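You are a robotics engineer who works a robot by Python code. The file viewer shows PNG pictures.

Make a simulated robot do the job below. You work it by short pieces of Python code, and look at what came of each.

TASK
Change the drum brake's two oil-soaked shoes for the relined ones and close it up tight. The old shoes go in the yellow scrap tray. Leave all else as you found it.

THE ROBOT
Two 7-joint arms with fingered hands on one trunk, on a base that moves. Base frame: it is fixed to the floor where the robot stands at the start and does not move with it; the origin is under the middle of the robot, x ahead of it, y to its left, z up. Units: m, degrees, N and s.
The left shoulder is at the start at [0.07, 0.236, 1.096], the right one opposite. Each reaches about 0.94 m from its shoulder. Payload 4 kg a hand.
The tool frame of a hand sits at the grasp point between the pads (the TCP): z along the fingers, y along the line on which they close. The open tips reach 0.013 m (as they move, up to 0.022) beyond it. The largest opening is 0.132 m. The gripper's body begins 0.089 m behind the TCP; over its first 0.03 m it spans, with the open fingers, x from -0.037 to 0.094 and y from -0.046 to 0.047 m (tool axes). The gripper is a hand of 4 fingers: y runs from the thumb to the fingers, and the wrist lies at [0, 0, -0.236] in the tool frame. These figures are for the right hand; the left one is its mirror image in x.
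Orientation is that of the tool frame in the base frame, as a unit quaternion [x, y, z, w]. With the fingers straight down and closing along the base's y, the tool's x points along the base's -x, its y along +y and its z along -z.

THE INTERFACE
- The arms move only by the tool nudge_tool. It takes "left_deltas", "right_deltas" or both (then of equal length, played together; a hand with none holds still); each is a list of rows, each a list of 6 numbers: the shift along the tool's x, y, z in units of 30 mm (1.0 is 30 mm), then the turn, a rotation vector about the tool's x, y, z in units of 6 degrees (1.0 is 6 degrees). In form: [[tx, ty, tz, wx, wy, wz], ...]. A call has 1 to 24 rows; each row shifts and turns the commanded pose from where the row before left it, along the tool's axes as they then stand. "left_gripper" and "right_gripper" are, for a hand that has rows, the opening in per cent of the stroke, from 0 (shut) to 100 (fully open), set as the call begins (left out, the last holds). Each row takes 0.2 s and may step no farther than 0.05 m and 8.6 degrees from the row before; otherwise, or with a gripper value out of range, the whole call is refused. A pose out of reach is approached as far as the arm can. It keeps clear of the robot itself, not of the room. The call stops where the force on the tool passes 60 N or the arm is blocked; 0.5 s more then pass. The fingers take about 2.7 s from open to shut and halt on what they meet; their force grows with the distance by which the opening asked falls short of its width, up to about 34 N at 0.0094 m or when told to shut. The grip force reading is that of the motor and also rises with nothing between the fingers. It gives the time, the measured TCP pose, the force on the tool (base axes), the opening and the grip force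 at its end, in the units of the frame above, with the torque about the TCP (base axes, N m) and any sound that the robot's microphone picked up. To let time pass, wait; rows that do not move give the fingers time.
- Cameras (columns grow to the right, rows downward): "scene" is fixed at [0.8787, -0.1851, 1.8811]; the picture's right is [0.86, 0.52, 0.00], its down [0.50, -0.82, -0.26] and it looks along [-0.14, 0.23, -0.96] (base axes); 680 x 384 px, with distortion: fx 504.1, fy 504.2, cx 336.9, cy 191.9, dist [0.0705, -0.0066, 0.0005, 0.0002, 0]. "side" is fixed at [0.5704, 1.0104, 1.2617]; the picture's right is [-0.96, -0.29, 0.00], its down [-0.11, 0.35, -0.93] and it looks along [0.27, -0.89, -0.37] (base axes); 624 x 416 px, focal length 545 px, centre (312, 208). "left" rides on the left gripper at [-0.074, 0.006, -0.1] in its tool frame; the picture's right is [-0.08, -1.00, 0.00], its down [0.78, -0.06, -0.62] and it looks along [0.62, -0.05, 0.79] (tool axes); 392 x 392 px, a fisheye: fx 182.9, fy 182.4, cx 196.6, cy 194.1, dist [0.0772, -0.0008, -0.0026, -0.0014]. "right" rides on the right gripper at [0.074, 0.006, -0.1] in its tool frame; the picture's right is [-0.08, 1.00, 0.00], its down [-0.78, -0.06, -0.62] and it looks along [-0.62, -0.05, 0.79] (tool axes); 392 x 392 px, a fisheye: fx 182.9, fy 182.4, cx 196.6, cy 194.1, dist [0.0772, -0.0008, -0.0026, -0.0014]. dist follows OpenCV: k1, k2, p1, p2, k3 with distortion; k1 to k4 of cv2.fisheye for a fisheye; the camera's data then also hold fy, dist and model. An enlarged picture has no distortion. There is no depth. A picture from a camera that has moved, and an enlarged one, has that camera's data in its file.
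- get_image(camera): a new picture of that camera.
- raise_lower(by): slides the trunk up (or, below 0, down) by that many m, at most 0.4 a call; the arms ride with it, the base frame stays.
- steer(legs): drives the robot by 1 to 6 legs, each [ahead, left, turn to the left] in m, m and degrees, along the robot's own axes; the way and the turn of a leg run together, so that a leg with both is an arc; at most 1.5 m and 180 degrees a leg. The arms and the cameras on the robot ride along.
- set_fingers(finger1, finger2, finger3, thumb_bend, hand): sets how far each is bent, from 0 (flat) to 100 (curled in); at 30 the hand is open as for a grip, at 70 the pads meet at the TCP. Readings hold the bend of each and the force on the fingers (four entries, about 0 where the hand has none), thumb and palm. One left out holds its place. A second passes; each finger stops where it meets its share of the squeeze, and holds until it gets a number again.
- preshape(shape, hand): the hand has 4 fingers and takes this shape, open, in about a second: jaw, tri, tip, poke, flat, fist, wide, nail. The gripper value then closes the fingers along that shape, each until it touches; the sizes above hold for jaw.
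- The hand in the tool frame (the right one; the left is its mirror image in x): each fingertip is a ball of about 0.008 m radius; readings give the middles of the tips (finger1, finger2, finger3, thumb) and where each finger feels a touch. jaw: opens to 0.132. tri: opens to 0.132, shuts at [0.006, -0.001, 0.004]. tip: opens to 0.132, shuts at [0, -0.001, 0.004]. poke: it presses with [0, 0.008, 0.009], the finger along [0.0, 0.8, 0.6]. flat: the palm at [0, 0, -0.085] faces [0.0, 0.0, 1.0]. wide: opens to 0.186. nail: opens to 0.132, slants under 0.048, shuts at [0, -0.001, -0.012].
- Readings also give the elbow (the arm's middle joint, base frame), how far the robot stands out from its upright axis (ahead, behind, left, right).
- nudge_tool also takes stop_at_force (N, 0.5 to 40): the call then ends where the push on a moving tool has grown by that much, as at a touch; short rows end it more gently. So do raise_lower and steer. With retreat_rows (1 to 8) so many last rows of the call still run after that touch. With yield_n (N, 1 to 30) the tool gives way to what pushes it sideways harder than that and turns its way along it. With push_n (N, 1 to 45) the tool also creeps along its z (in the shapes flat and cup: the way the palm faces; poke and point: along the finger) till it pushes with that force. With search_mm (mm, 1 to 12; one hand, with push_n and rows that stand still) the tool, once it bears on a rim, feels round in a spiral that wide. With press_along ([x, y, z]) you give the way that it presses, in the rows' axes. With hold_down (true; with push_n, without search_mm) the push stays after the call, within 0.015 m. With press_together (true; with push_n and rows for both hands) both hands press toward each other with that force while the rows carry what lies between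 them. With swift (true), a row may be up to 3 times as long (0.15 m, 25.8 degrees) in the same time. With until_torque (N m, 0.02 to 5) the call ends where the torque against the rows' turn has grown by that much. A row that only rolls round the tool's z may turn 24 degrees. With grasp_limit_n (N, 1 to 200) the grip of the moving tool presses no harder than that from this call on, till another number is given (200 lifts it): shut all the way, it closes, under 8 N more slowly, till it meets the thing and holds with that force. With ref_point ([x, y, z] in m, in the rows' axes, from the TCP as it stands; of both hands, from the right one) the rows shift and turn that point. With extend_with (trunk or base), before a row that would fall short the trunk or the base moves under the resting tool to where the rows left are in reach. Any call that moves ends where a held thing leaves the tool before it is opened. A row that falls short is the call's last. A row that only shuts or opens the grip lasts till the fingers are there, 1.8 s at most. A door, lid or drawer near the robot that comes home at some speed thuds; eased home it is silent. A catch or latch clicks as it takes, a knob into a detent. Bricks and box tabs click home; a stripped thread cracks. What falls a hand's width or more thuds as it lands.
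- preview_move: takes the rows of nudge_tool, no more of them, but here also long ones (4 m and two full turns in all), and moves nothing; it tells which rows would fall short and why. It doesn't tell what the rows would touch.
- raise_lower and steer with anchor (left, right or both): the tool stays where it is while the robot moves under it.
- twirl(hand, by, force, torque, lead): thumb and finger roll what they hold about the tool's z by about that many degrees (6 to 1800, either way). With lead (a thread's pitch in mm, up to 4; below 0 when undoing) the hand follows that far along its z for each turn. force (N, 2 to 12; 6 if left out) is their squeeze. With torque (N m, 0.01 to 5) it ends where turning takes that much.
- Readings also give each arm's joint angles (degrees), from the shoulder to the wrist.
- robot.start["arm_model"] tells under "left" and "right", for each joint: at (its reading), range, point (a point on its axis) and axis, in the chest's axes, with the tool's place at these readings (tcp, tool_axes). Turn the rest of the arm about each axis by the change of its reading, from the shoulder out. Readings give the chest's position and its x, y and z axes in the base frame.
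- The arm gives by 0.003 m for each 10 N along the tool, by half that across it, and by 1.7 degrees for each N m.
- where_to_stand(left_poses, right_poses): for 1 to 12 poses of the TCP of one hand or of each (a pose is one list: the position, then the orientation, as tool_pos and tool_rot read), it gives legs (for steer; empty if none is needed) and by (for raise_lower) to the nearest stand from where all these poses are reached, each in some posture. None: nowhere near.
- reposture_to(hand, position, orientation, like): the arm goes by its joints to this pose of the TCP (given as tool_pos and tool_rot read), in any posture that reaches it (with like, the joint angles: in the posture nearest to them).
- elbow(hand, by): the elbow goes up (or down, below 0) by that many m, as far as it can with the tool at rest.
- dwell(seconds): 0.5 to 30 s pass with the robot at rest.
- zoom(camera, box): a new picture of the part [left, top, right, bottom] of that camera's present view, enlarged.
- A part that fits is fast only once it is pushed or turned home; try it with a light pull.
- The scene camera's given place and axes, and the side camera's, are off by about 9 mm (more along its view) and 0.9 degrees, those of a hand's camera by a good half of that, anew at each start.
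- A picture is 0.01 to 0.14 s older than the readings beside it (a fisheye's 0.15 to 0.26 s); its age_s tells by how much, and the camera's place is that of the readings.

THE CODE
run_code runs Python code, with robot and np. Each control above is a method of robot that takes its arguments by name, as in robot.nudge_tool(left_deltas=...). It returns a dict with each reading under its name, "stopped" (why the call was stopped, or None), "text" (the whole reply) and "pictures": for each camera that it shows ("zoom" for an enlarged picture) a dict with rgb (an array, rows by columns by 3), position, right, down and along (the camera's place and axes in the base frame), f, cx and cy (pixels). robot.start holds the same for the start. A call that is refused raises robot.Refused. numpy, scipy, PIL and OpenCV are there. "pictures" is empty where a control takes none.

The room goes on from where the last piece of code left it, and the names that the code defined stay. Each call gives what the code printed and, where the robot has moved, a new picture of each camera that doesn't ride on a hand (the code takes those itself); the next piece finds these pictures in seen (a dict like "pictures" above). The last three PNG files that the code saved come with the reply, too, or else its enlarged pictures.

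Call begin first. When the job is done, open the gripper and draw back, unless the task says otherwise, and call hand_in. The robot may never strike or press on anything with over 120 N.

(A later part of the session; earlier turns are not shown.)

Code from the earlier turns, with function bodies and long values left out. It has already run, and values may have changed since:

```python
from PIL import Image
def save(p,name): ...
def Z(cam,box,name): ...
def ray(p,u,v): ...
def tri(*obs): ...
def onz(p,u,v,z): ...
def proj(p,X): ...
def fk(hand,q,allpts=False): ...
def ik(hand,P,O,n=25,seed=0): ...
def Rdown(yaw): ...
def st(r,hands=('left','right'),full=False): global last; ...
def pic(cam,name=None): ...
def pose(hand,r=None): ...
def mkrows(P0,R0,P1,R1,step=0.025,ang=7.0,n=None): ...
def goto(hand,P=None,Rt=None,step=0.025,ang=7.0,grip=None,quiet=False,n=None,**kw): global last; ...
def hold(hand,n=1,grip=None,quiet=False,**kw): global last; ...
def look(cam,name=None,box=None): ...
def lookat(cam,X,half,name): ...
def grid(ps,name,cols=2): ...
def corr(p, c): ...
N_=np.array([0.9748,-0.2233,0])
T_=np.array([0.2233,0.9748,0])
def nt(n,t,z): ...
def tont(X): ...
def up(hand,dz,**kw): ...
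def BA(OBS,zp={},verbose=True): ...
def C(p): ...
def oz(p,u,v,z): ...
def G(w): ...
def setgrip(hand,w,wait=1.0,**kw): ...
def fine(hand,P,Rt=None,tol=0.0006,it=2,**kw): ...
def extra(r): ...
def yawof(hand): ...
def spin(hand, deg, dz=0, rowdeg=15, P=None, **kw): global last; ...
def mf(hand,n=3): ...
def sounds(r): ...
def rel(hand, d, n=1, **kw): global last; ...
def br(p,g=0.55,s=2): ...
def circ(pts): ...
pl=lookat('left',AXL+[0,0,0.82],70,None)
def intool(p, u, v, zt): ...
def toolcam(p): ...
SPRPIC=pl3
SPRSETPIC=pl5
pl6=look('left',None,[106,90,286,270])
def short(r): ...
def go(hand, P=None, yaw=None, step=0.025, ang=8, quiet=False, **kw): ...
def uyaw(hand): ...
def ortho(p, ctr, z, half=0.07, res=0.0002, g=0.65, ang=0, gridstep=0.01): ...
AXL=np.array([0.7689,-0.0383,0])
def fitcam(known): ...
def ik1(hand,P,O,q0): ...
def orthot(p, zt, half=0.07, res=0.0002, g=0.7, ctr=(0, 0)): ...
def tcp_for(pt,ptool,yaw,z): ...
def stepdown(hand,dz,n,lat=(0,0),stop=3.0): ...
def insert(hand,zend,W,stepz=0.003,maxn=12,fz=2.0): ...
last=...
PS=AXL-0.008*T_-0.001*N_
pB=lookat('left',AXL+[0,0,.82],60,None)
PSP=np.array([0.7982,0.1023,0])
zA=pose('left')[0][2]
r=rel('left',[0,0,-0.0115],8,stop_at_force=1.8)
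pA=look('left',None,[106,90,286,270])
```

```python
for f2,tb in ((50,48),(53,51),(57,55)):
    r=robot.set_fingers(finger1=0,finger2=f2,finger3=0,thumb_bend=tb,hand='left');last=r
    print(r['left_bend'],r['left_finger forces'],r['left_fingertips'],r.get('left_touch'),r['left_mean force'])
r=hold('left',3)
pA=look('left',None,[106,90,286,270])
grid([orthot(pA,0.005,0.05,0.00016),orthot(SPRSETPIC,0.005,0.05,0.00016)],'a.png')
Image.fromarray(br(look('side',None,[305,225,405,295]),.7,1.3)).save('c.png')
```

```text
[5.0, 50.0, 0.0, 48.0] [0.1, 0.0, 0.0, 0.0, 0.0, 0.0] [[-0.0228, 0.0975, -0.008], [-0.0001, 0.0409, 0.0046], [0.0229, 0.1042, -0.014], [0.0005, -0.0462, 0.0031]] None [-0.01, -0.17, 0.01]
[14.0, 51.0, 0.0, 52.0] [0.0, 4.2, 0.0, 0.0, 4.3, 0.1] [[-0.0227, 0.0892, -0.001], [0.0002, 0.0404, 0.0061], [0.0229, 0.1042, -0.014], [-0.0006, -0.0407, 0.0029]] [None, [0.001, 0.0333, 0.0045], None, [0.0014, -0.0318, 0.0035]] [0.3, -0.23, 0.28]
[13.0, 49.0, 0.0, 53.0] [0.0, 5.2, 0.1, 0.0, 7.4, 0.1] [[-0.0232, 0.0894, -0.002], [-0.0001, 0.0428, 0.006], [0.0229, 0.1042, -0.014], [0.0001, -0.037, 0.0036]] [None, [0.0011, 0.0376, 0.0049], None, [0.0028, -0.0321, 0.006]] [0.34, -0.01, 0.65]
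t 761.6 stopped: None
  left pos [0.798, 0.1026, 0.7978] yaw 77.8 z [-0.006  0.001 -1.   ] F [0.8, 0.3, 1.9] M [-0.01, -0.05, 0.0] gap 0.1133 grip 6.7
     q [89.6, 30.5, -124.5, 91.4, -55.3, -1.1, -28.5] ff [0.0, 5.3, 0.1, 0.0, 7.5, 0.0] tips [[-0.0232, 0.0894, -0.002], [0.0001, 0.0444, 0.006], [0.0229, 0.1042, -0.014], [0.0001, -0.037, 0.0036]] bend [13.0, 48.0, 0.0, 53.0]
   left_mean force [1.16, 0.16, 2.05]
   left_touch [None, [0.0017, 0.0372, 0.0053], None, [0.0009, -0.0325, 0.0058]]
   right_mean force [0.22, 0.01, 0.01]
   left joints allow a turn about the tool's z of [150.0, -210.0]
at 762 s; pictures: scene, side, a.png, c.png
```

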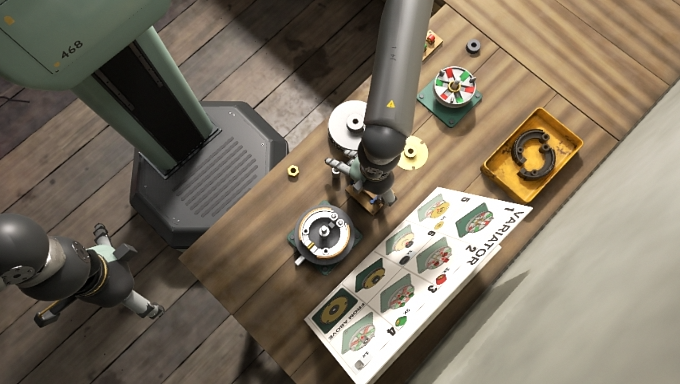

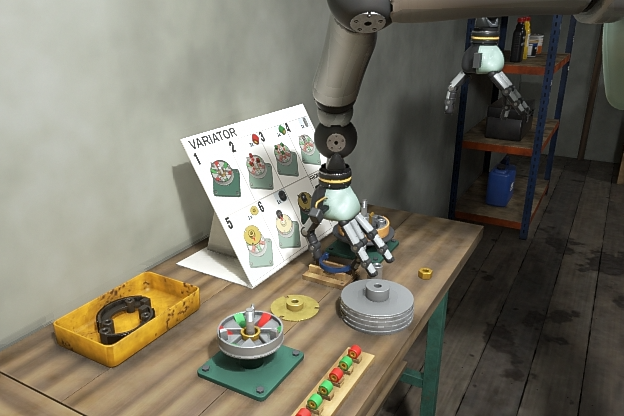

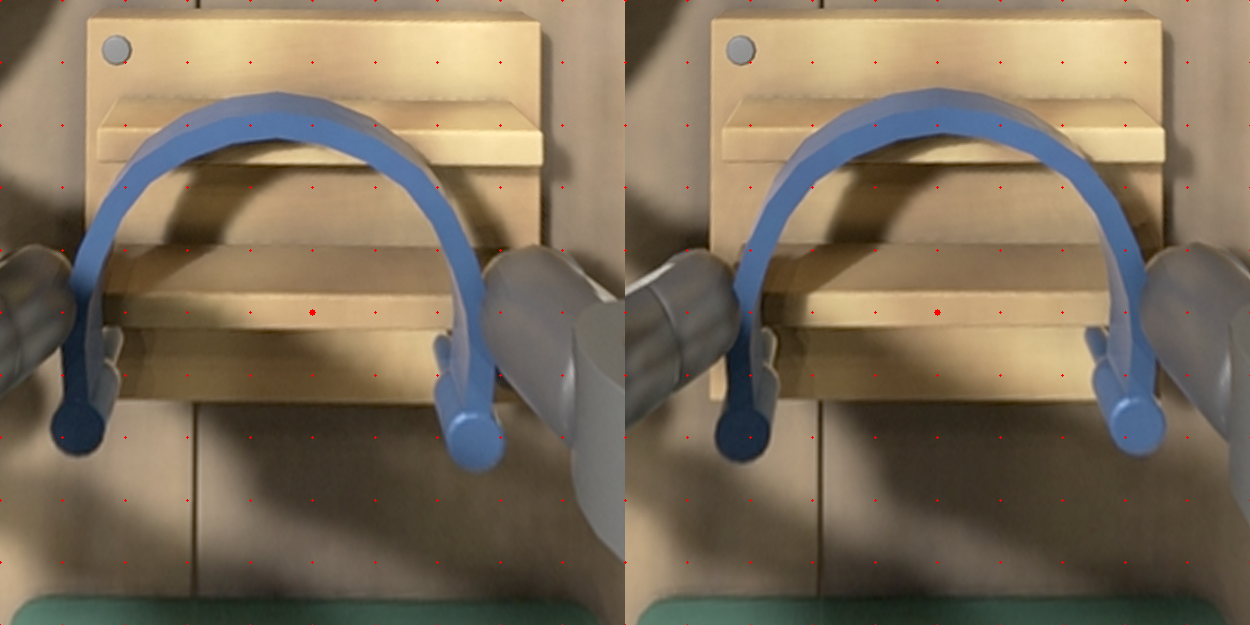

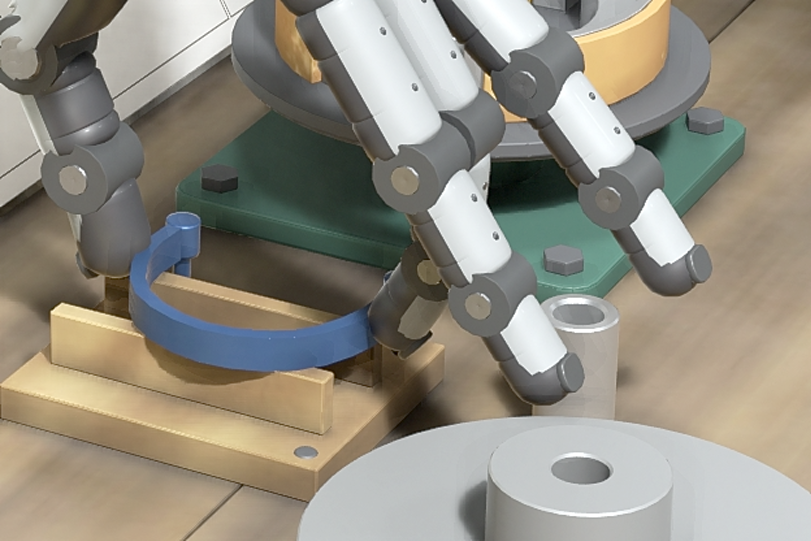

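```python
r=rel('left',[0,0,0.0135],9,stop_at_force=3);print(pose('left')[0],r['stopped'],mf('left'),last['left_bend'],last['left_finger forces'],last.get('left_touch'))
pA=look('left',None,[106,90,286,270])
i1=br(look('side',None,[305,225,405,295]),.7,1)
setgrip('left',0.0,grasp_limit_n=8)
print(last.get('left_touch'))
pB=look('left',None,[106,90,286,270])
grid([orthot(pA,0.005,0.05,0.00022),orthot(pB,0.005,0.05,0.00022),orthot(SPRPIC,0.005,0.05,0.00022)],'a.png',3)
grid([i1,br(look('side',None,[305,225,405,295]),.7,1)],'c.png')
```

```text
[0.7984 0.1043 0.8122] None [ 0.47 -0.1  -0.63] [13.0, 48.0, 0.0, 54.0] [0.0, 5.5, 0.0, 0.0, 5.6, 0.0] [None, [0.0004, 0.0379, 0.0046], None, [0.0016, -0.0281, 0.0029]]
gap 0.0614 grip 8.0 ff [0.0, 7.8, 0.0, 0.0, 7.8, 0.0] tips [[-0.0227, 0.0765, 0.003], [-0.0003, 0.0444, 0.0046], [0.0238, 0.0784, 0.0033], [0.0003, -0.0352, 0.0041]] F [-0.4, -0.5, 0.4] M [0.02, -0.01, 0.0]
[None, [0.0011, 0.0377, 0.0044], None, [0.0009, -0.0276, 0.0036]]
at 767 s; pictures: scene, side, a.png, c.png
```

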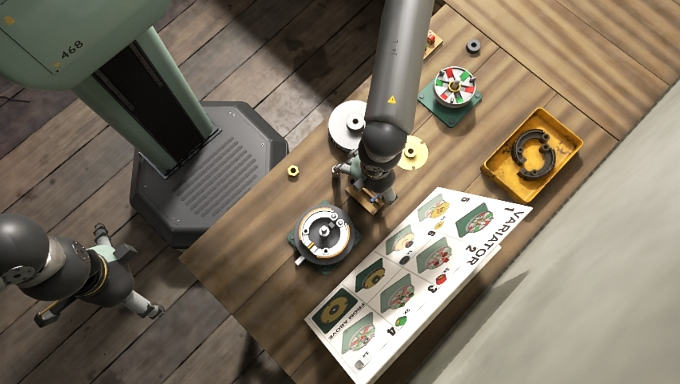

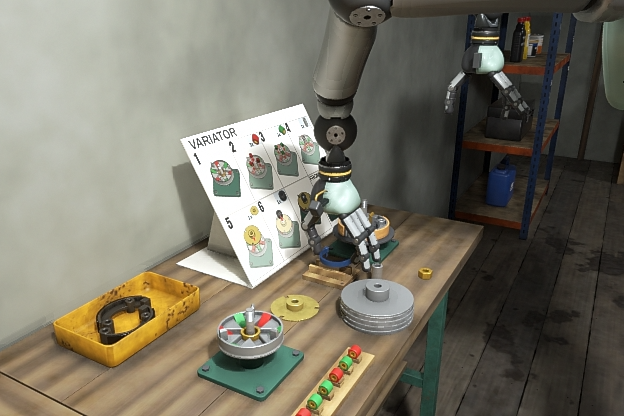

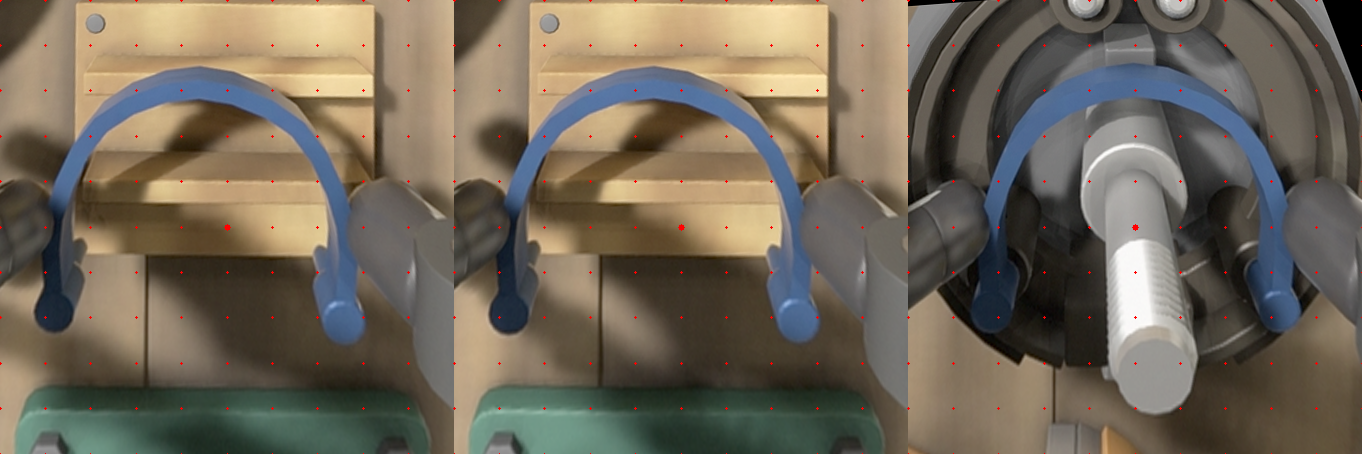

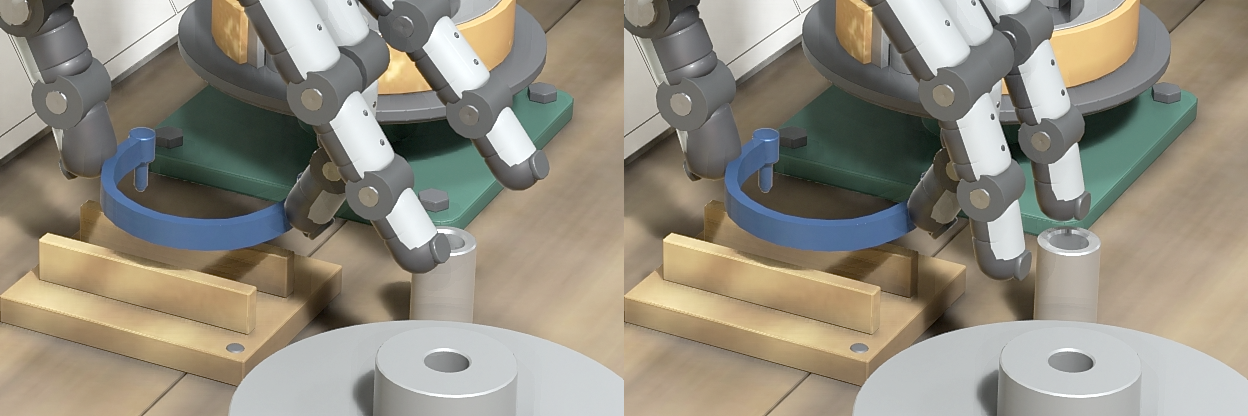

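```python
r=rel('left',[0,0,0.105],10)
PSI=np.array([0.7665,-0.0465,0])+0.0062*N_+0.001*T_
go('left',PSI+[0,0,0.917],78.4,step=0.012)
fine('left',PSI+[0,0,0.90],78.4,step=0.006)
r=goto('left',PSI+[0,0,0.853],78.4,step=0.003,stop_at_force=1.8)
hold('left',2,quiet=True)
def sprview():
    global pA,zA
    pA=look('left',None,[116,120,276,280]);zA=pose('left')[0][2]
    Image.fromarray(br(pA,0.8)).save('a.png')
    grid([orthot(pA,0.024,0.05,0.00014,g=.9,ctr=(0.015,0.006)),orthot(pA,zA-0.824,0.05,0.00014,g=.9,ctr=(0.015,0.006))],'c.png')
    Image.fromarray(br(look('side',None,[335,192,395,240]),0.7,1.5)).save('b.png')
sprview()
```

```text
left at [ 0.7719 -0.0485  0.9187] nt [0.7633 0.1251 0.9187] yaw 78.4 F [1.5, 0.2, 0.5] stopped None
t 774.4 stopped: None
  left pos [0.7721, -0.0444, 0.8988] yaw 78.8 z [ 0.002  0.004 -1.   ] F [-0.1, -0.1, 0.1] M [-0.01, 0.02, 0.04] gap 0.0807 grip 8.1
   left_touch [None, [0.0012, 0.0378, 0.0048], None, [0.0009, -0.0285, 0.0037]]
   left joints allow a turn about the tool's z of [170.0, -190.0]
t 778.1 stopped: None
  left pos [0.7727, -0.05, 0.8521] yaw 78.4 z [-0.004  0.002 -1.   ] F [-0.2, 0.0, -1.0] M [0.02, 0.02, -0.01] gap 0.0807 grip 8.4
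   left_touch [None, [0.0008, 0.0379, 0.005], None, [0.0012, -0.0282, 0.0039]]
   left joints allow a turn about the tool's z of [170.0, -190.0]
at 779 s; pictures: scene, side, a.png, c.png, b.png
```

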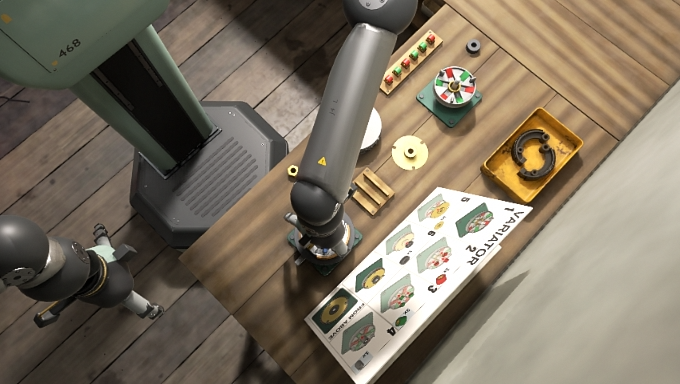

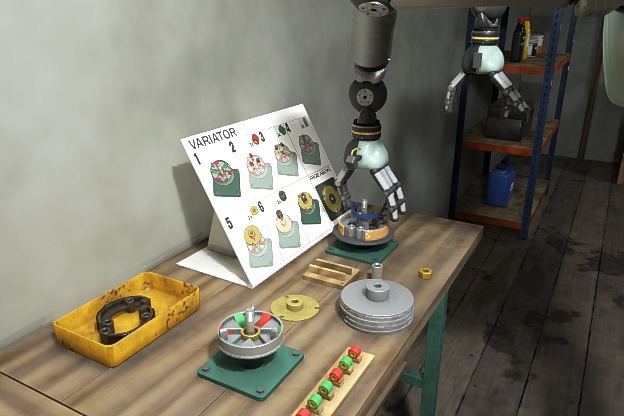

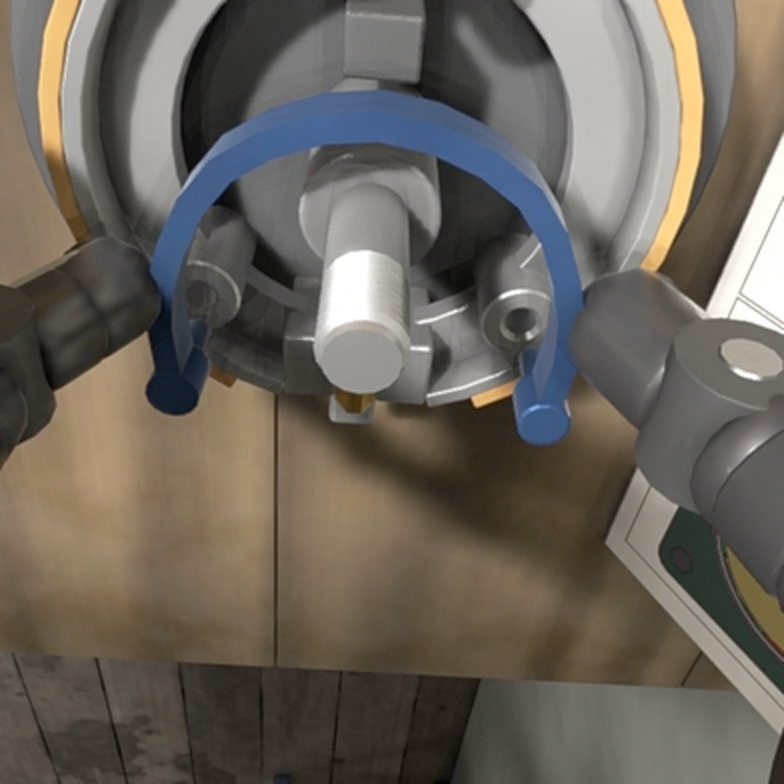

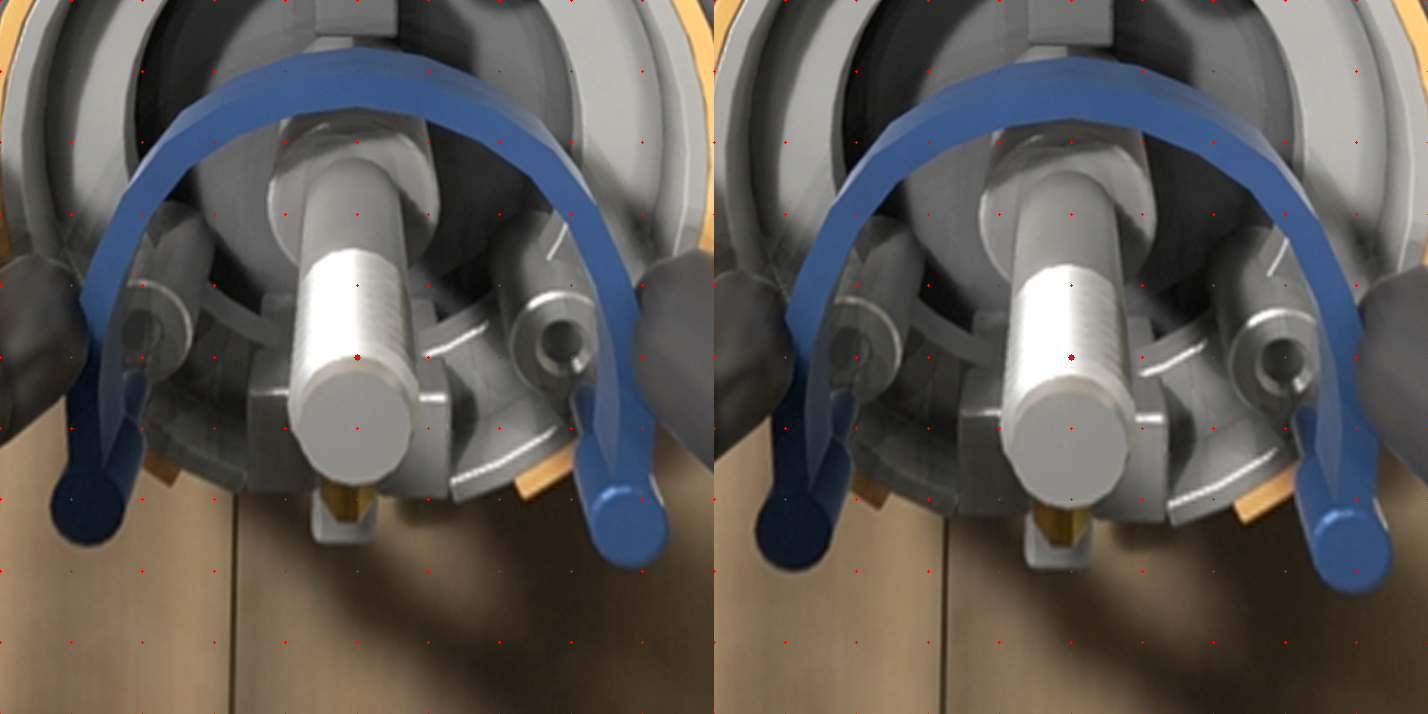

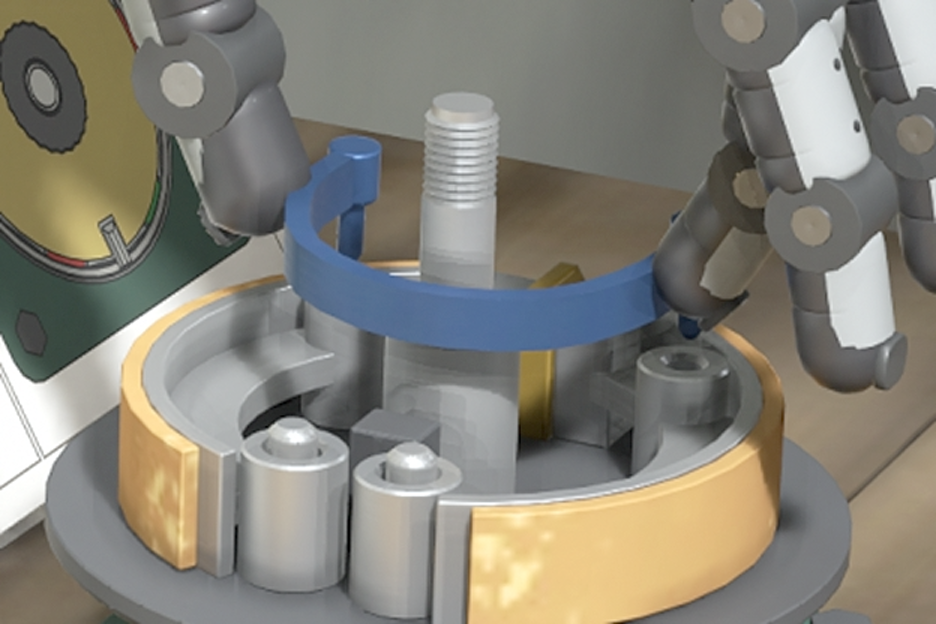

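```python
r,F=stepdown('left',-0.0025,4,(0.0,0.0026),stop=1.8)
sprview()
```

```text
nt [0.7637 0.1261 0.8506] F nt [ 0.28 -0.03 -0.44] M [0.   0.   0.01]  []
at 781 s; pictures: scene, side, a.png, c.png, b.png
```

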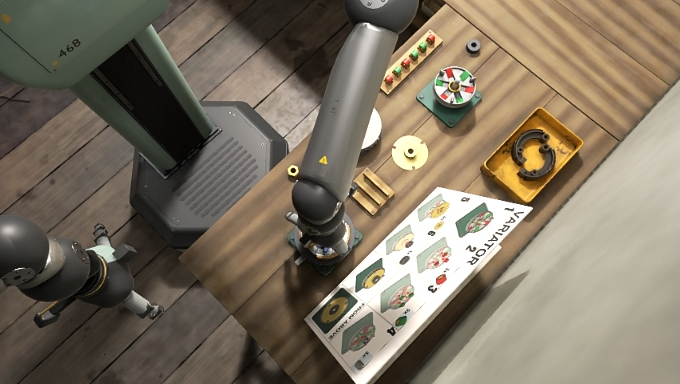

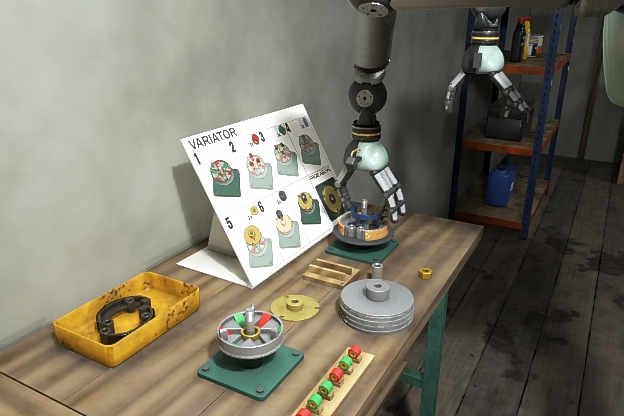

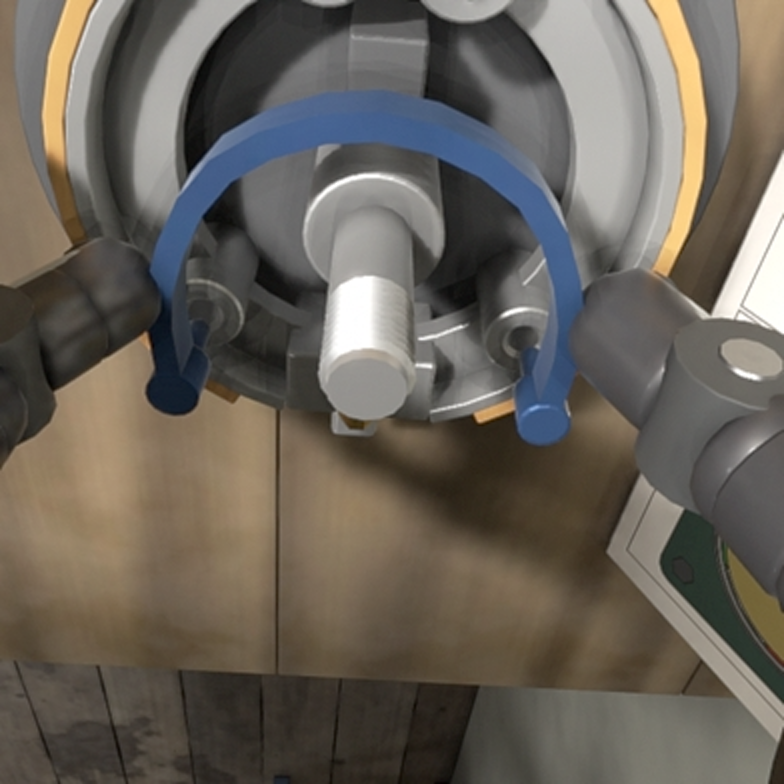

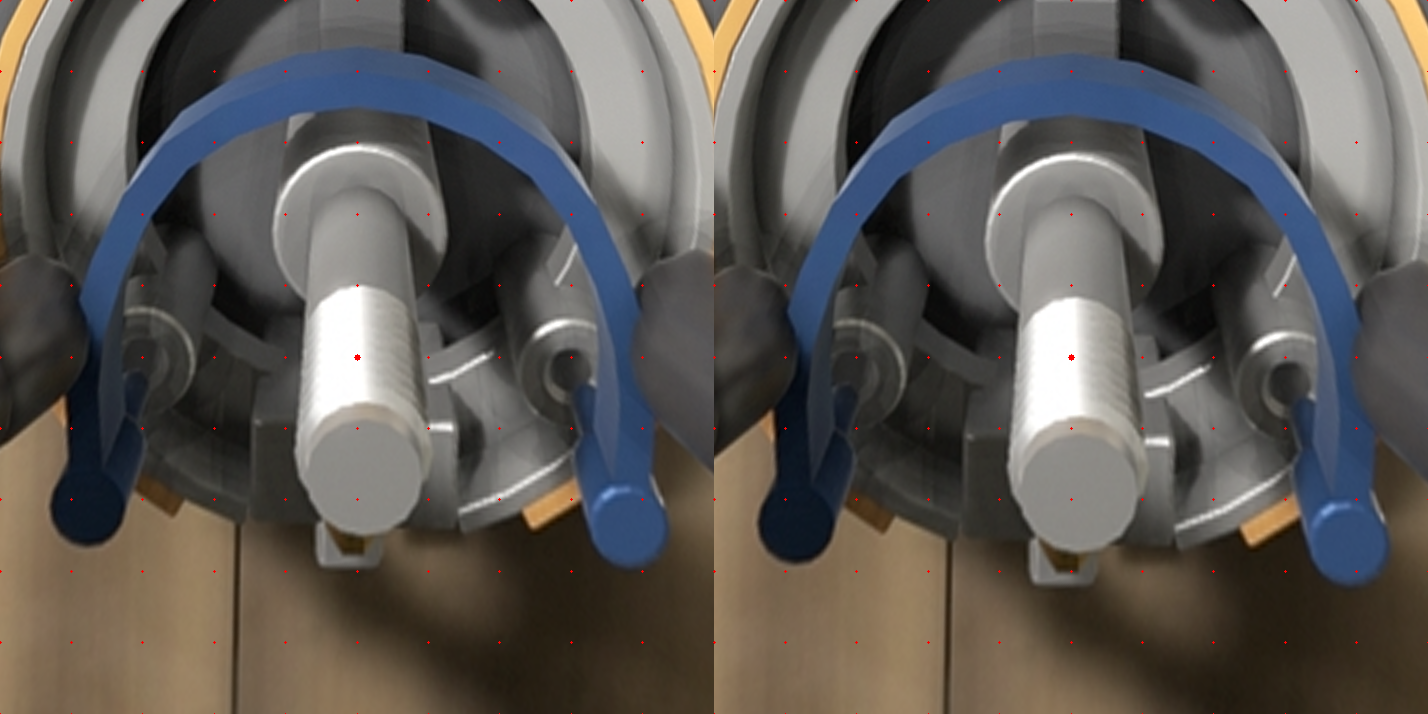

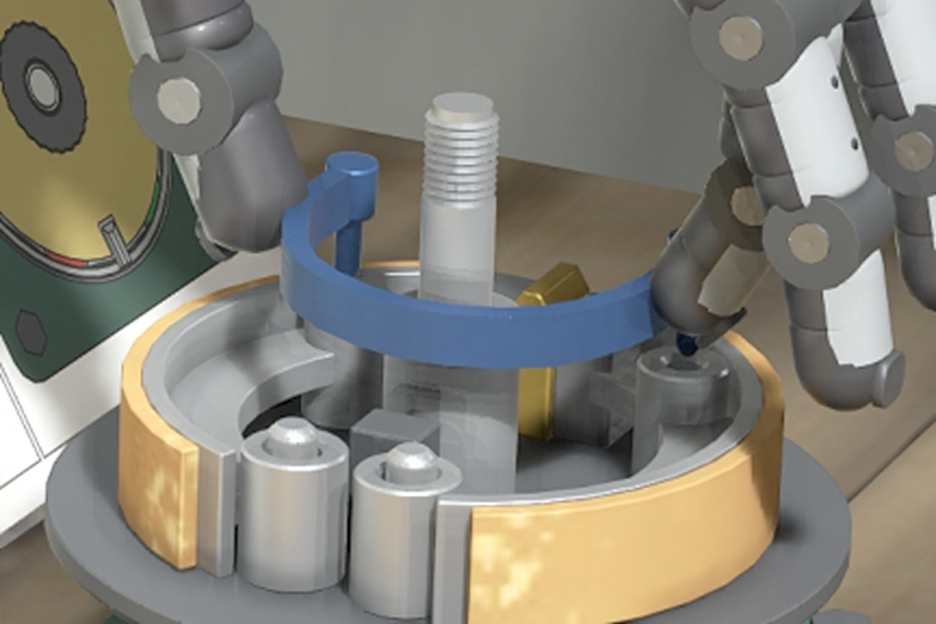

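```python
r,F=stepdown('left',-0.001,2,(0.0,0.0010),stop=1.8)
r,F=stepdown('left',-0.002,4,stop=1.8)
r,F=stepdown('left',-0.002,4,stop=1.8)
sprview()
```

```text
nt [0.7646 0.1294 0.8493] F nt [ 0.15  0.22 -0.44] M [ 0.    0.   -0.01]  []
nt [0.7652 0.1294 0.8471] F nt [-0.58 -0.17 -0.75] M [ 0.01 -0.01  0.01]  []
nt [0.7653 0.1275 0.8452] F nt [-0.31  0.01 -0.24] M [ 0.03 -0.01  0.01]  []
at 786 s; pictures: scene, side, a.png, c.png, b.png
```

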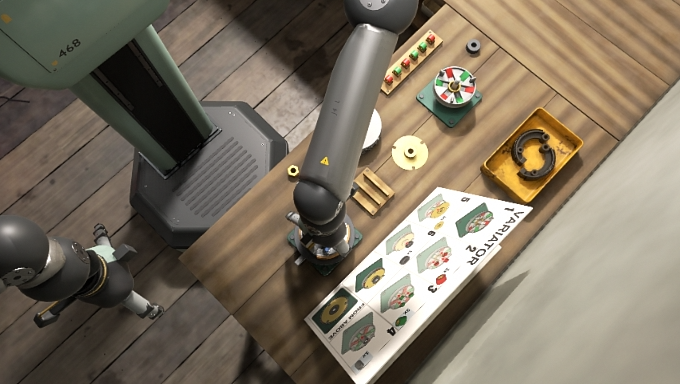

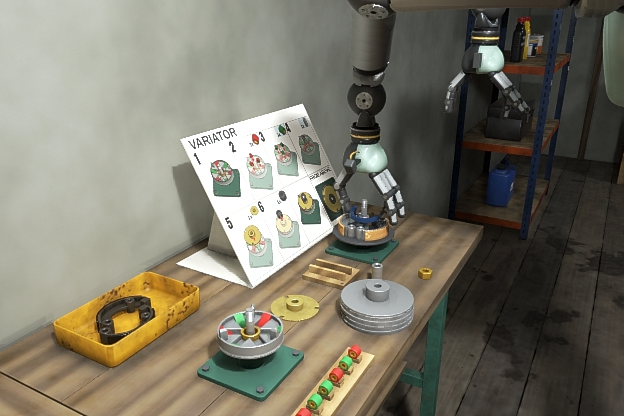

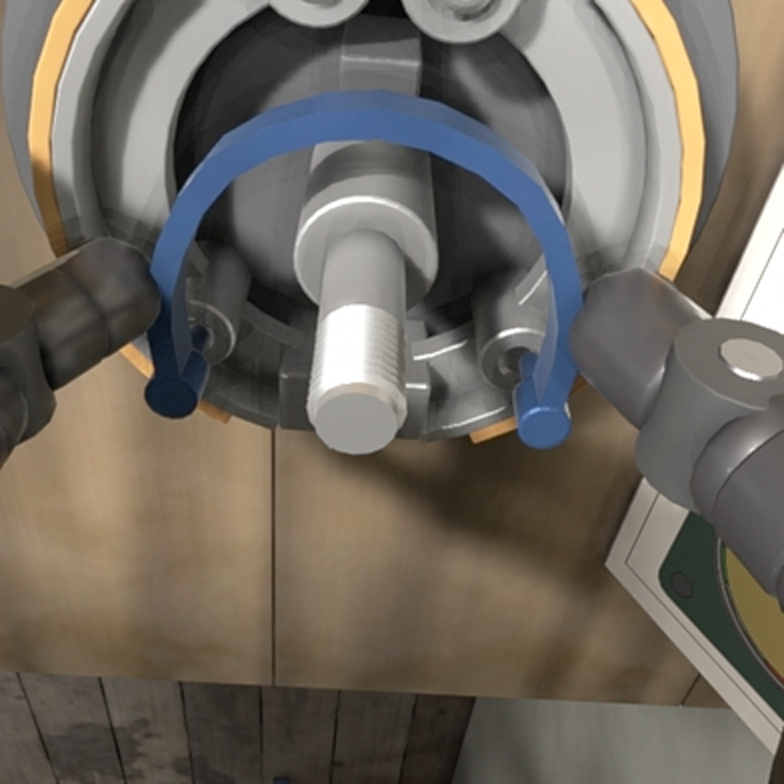

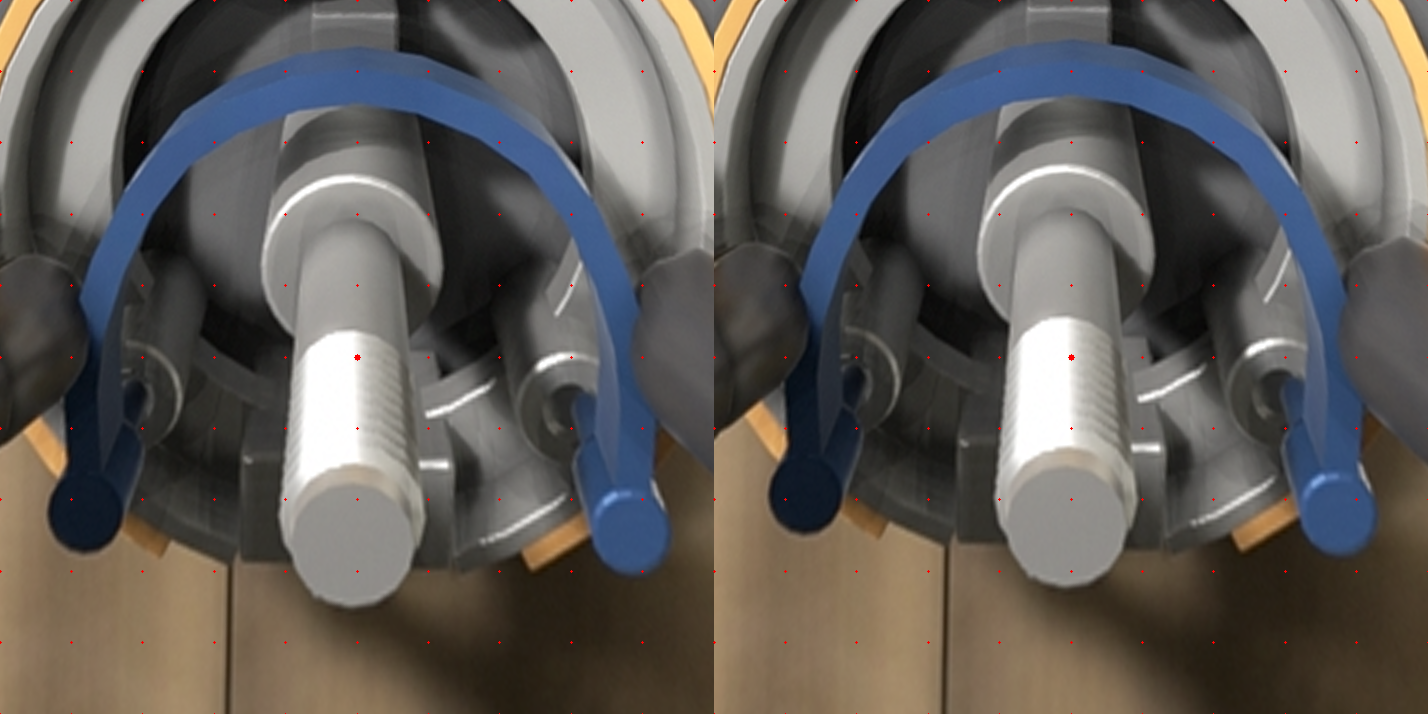

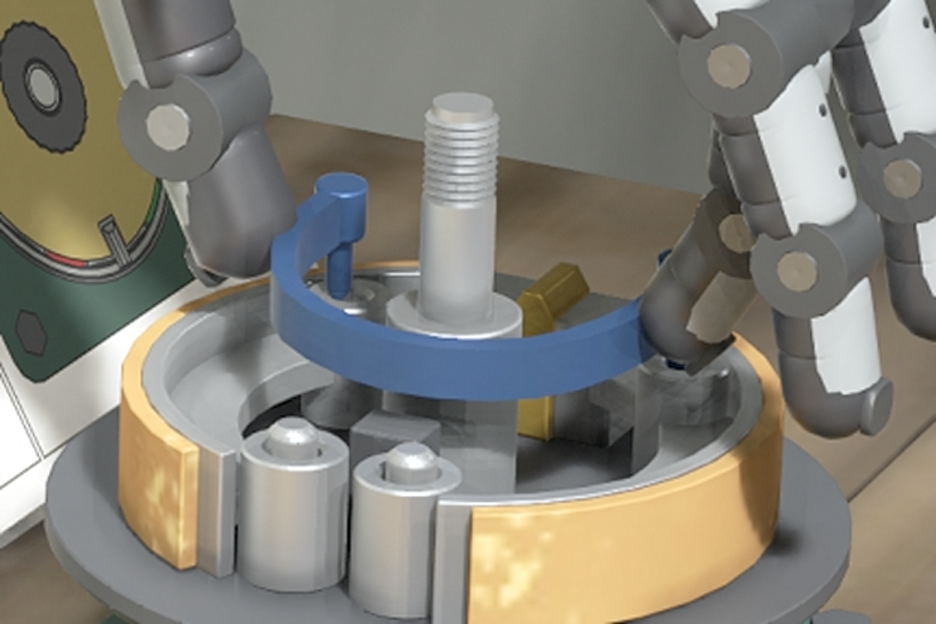

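```python
r,F=stepdown('left',-0.001,2,(-0.0009,0.0),stop=2.5)
insert('left',0.836,0.4,stepz=0.002,fz=1.2)
print(last['left_finger forces'],last.get('left_touch'))
sprview()
```

```text
nt [0.7636 0.1276 0.8451] F nt [-0.19  0.13 -0.28] M [ 0.03 -0.01  0.02]  []
nt [0.7639 0.127  0.8434] F nt [-0.37 -0.02 -0.32] M [ 0.03 -0.    0.01]  []
nt [0.763  0.1288 0.8405] F nt [-0.04 -0.13 -0.55] M [ 0.   -0.01  0.02]  []
nt [0.7624 0.1286 0.8384] F nt [ 0.7  -0.97  0.14] M [-0.01 -0.01  0.01]  []
nt [0.7641 0.1289 0.837 ] F nt [ 0.67 -0.81  1.93] M [ 0.03  0.04 -0.01]  []
[0.0, 7.3, 0.0, 0.0, 7.9, 0.0] [None, [0.0006, 0.0372, 0.0044], None, [0.0006, -0.0272, 0.0045]]
at 796 s; pictures: scene, side, a.png, c.png, b.png
```

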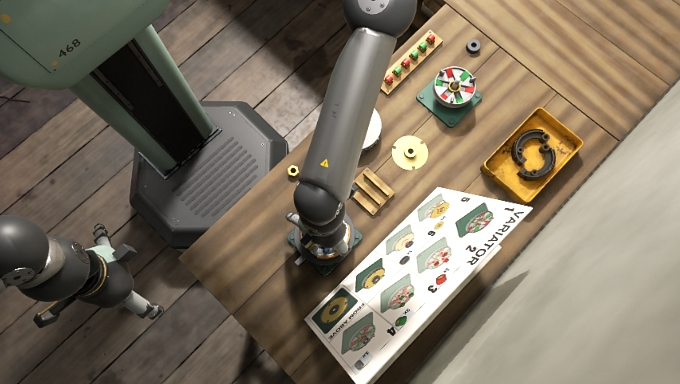

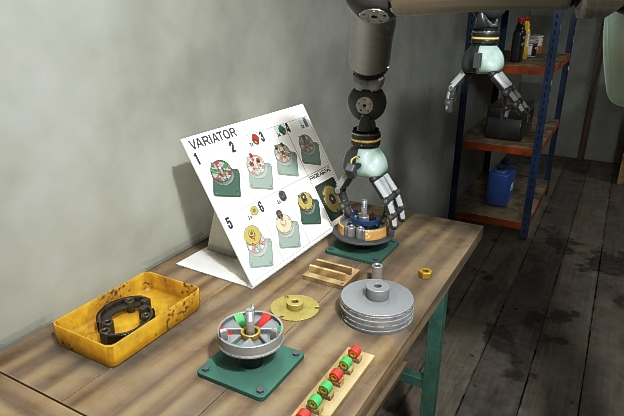

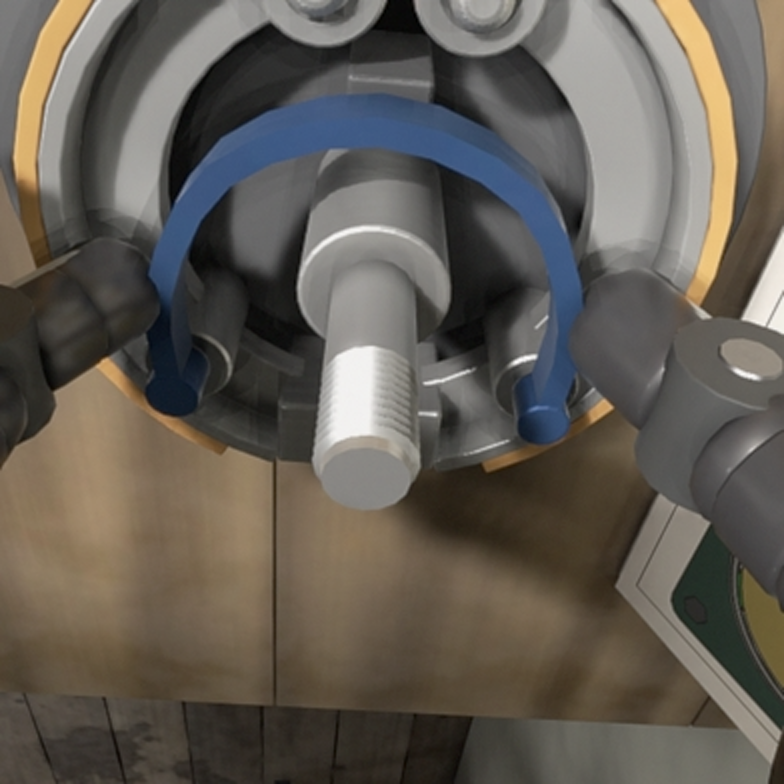

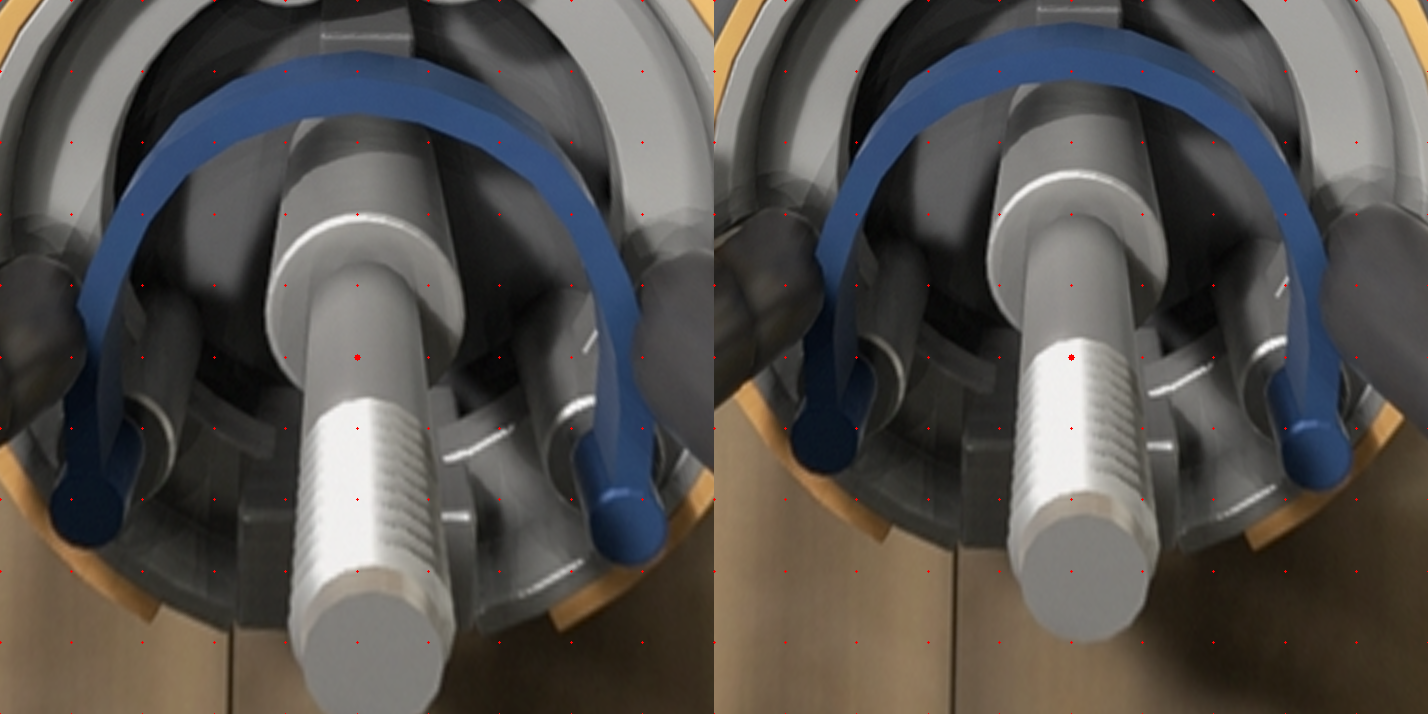

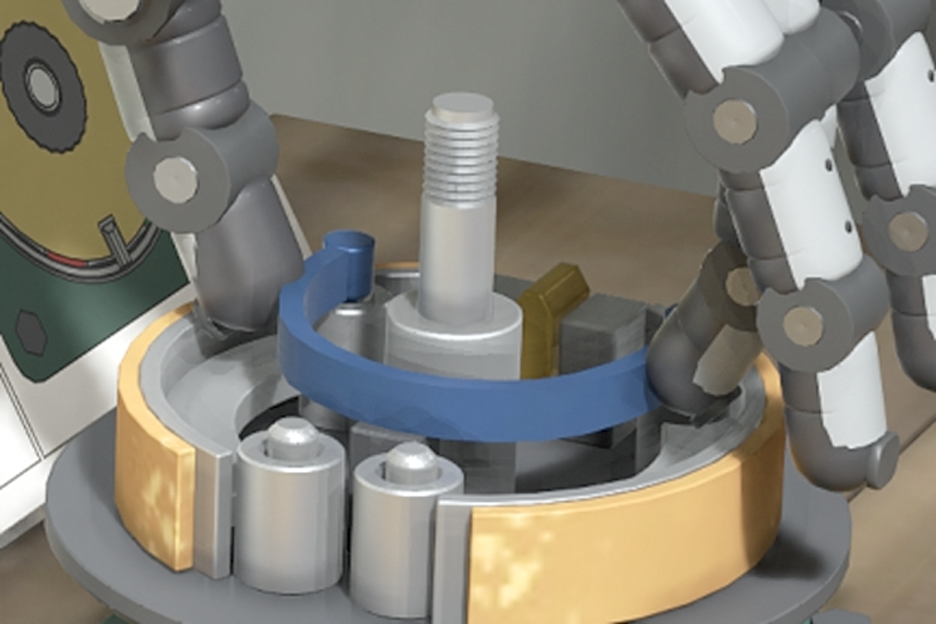

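```python
r=rel('left',[0,0,0.0006],1)
b=last['left_bend'];print(b)
r=robot.set_fingers(finger1=0,finger2=b[1]-3,finger3=0,thumb_bend=b[3]-3,hand='left');st(r,('left',),True)
r=hold('left',2,quiet=True);print(r['left_finger forces'],r.get('left_touch'))
r=rel('left',[0,0,0.008],8,stop_at_force=2);print(r['stopped'],r['left_finger forces'])
r=rel('left',[0,0,0.055],8,stop_at_force=2);print(r['stopped'],sounds(r))
st(robot.preshape(shape='tri',hand='left'),('left',))
go('left',AXL-0.009*T_+[0,0,0.90],77.5)
hold('left',2,quiet=True)
pB=lookat('left',AXL+[0,0,.82],70,None)
grid([ortho(pB,AXL,0.824),ortho(pl,AXL,0.824)],'a.png')
go('left',AXL+[0,0,0.97],77.5)
Image.fromarray(br(look('side',None,[335,192,395,240]),0.7,1.5)).save('b.png')
```

```text
[27.0, 48.0, 27.0, 46.0]
t 797.9 stopped: None
  left pos [0.774, -0.0454, 0.8376] yaw 78.4 z [-0.003 -0.005 -1.   ] F [0.4, 0.3, 3.7] M [-0.05, -0.05, 0.01] gap 0.1185 grip 3.8
     q [89.5, 11.7, -117.6, 83.9, -62.0, 2.3, -15.8] ff [0.0, 1.7, 0.0, 0.1, 4.6, 0.1] tips [[-0.0233, 0.0935, -0.0063], [0.0006, 0.0486, 0.0065], [0.0234, 0.095, -0.0063], [-0.0003, -0.0366, 0.0033]] bend [11.0, 46.0, 10.0, 54.0]
   left_mean force [-0.88, 0.23, 2.31]
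   left_touch [None, [0.0053, 0.051, 0.0141], None, [0.0054, -0.0405, 0.0117]]
   right_mean force [-0.21, 0.13, -0.13]
[0.0, 2.1, 0.0, 0.0, 4.9, 0.0] [None, [0.0052, 0.0501, 0.0139], None, [0.0048, -0.0412, 0.0113]]
None [0.0, 0.0, 0.0, 0.0, 0.1, 0.0]
None []
t 804.3 stopped: None
  left pos [0.774, -0.0454, 0.9003] yaw 78.4 z [-0.005 -0.007 -1.   ] F [-0.5, -0.6, -0.3] M [0.0, -0.01, 0.04] gap 0.1314 grip 0.0
left at [ 0.7665 -0.0472  0.9012] nt [0.7577 0.1251 0.9012] yaw 77.2 F [0.8, 0.6, -0.5] stopped None
left at [ 0.7702 -0.0388  0.9699] nt [0.7595 0.1342 0.9699] yaw 77.3 F [-1.5, -0.6, -0.8] stopped None
at 806 s; pictures: scene, side, a.png, b.png
```

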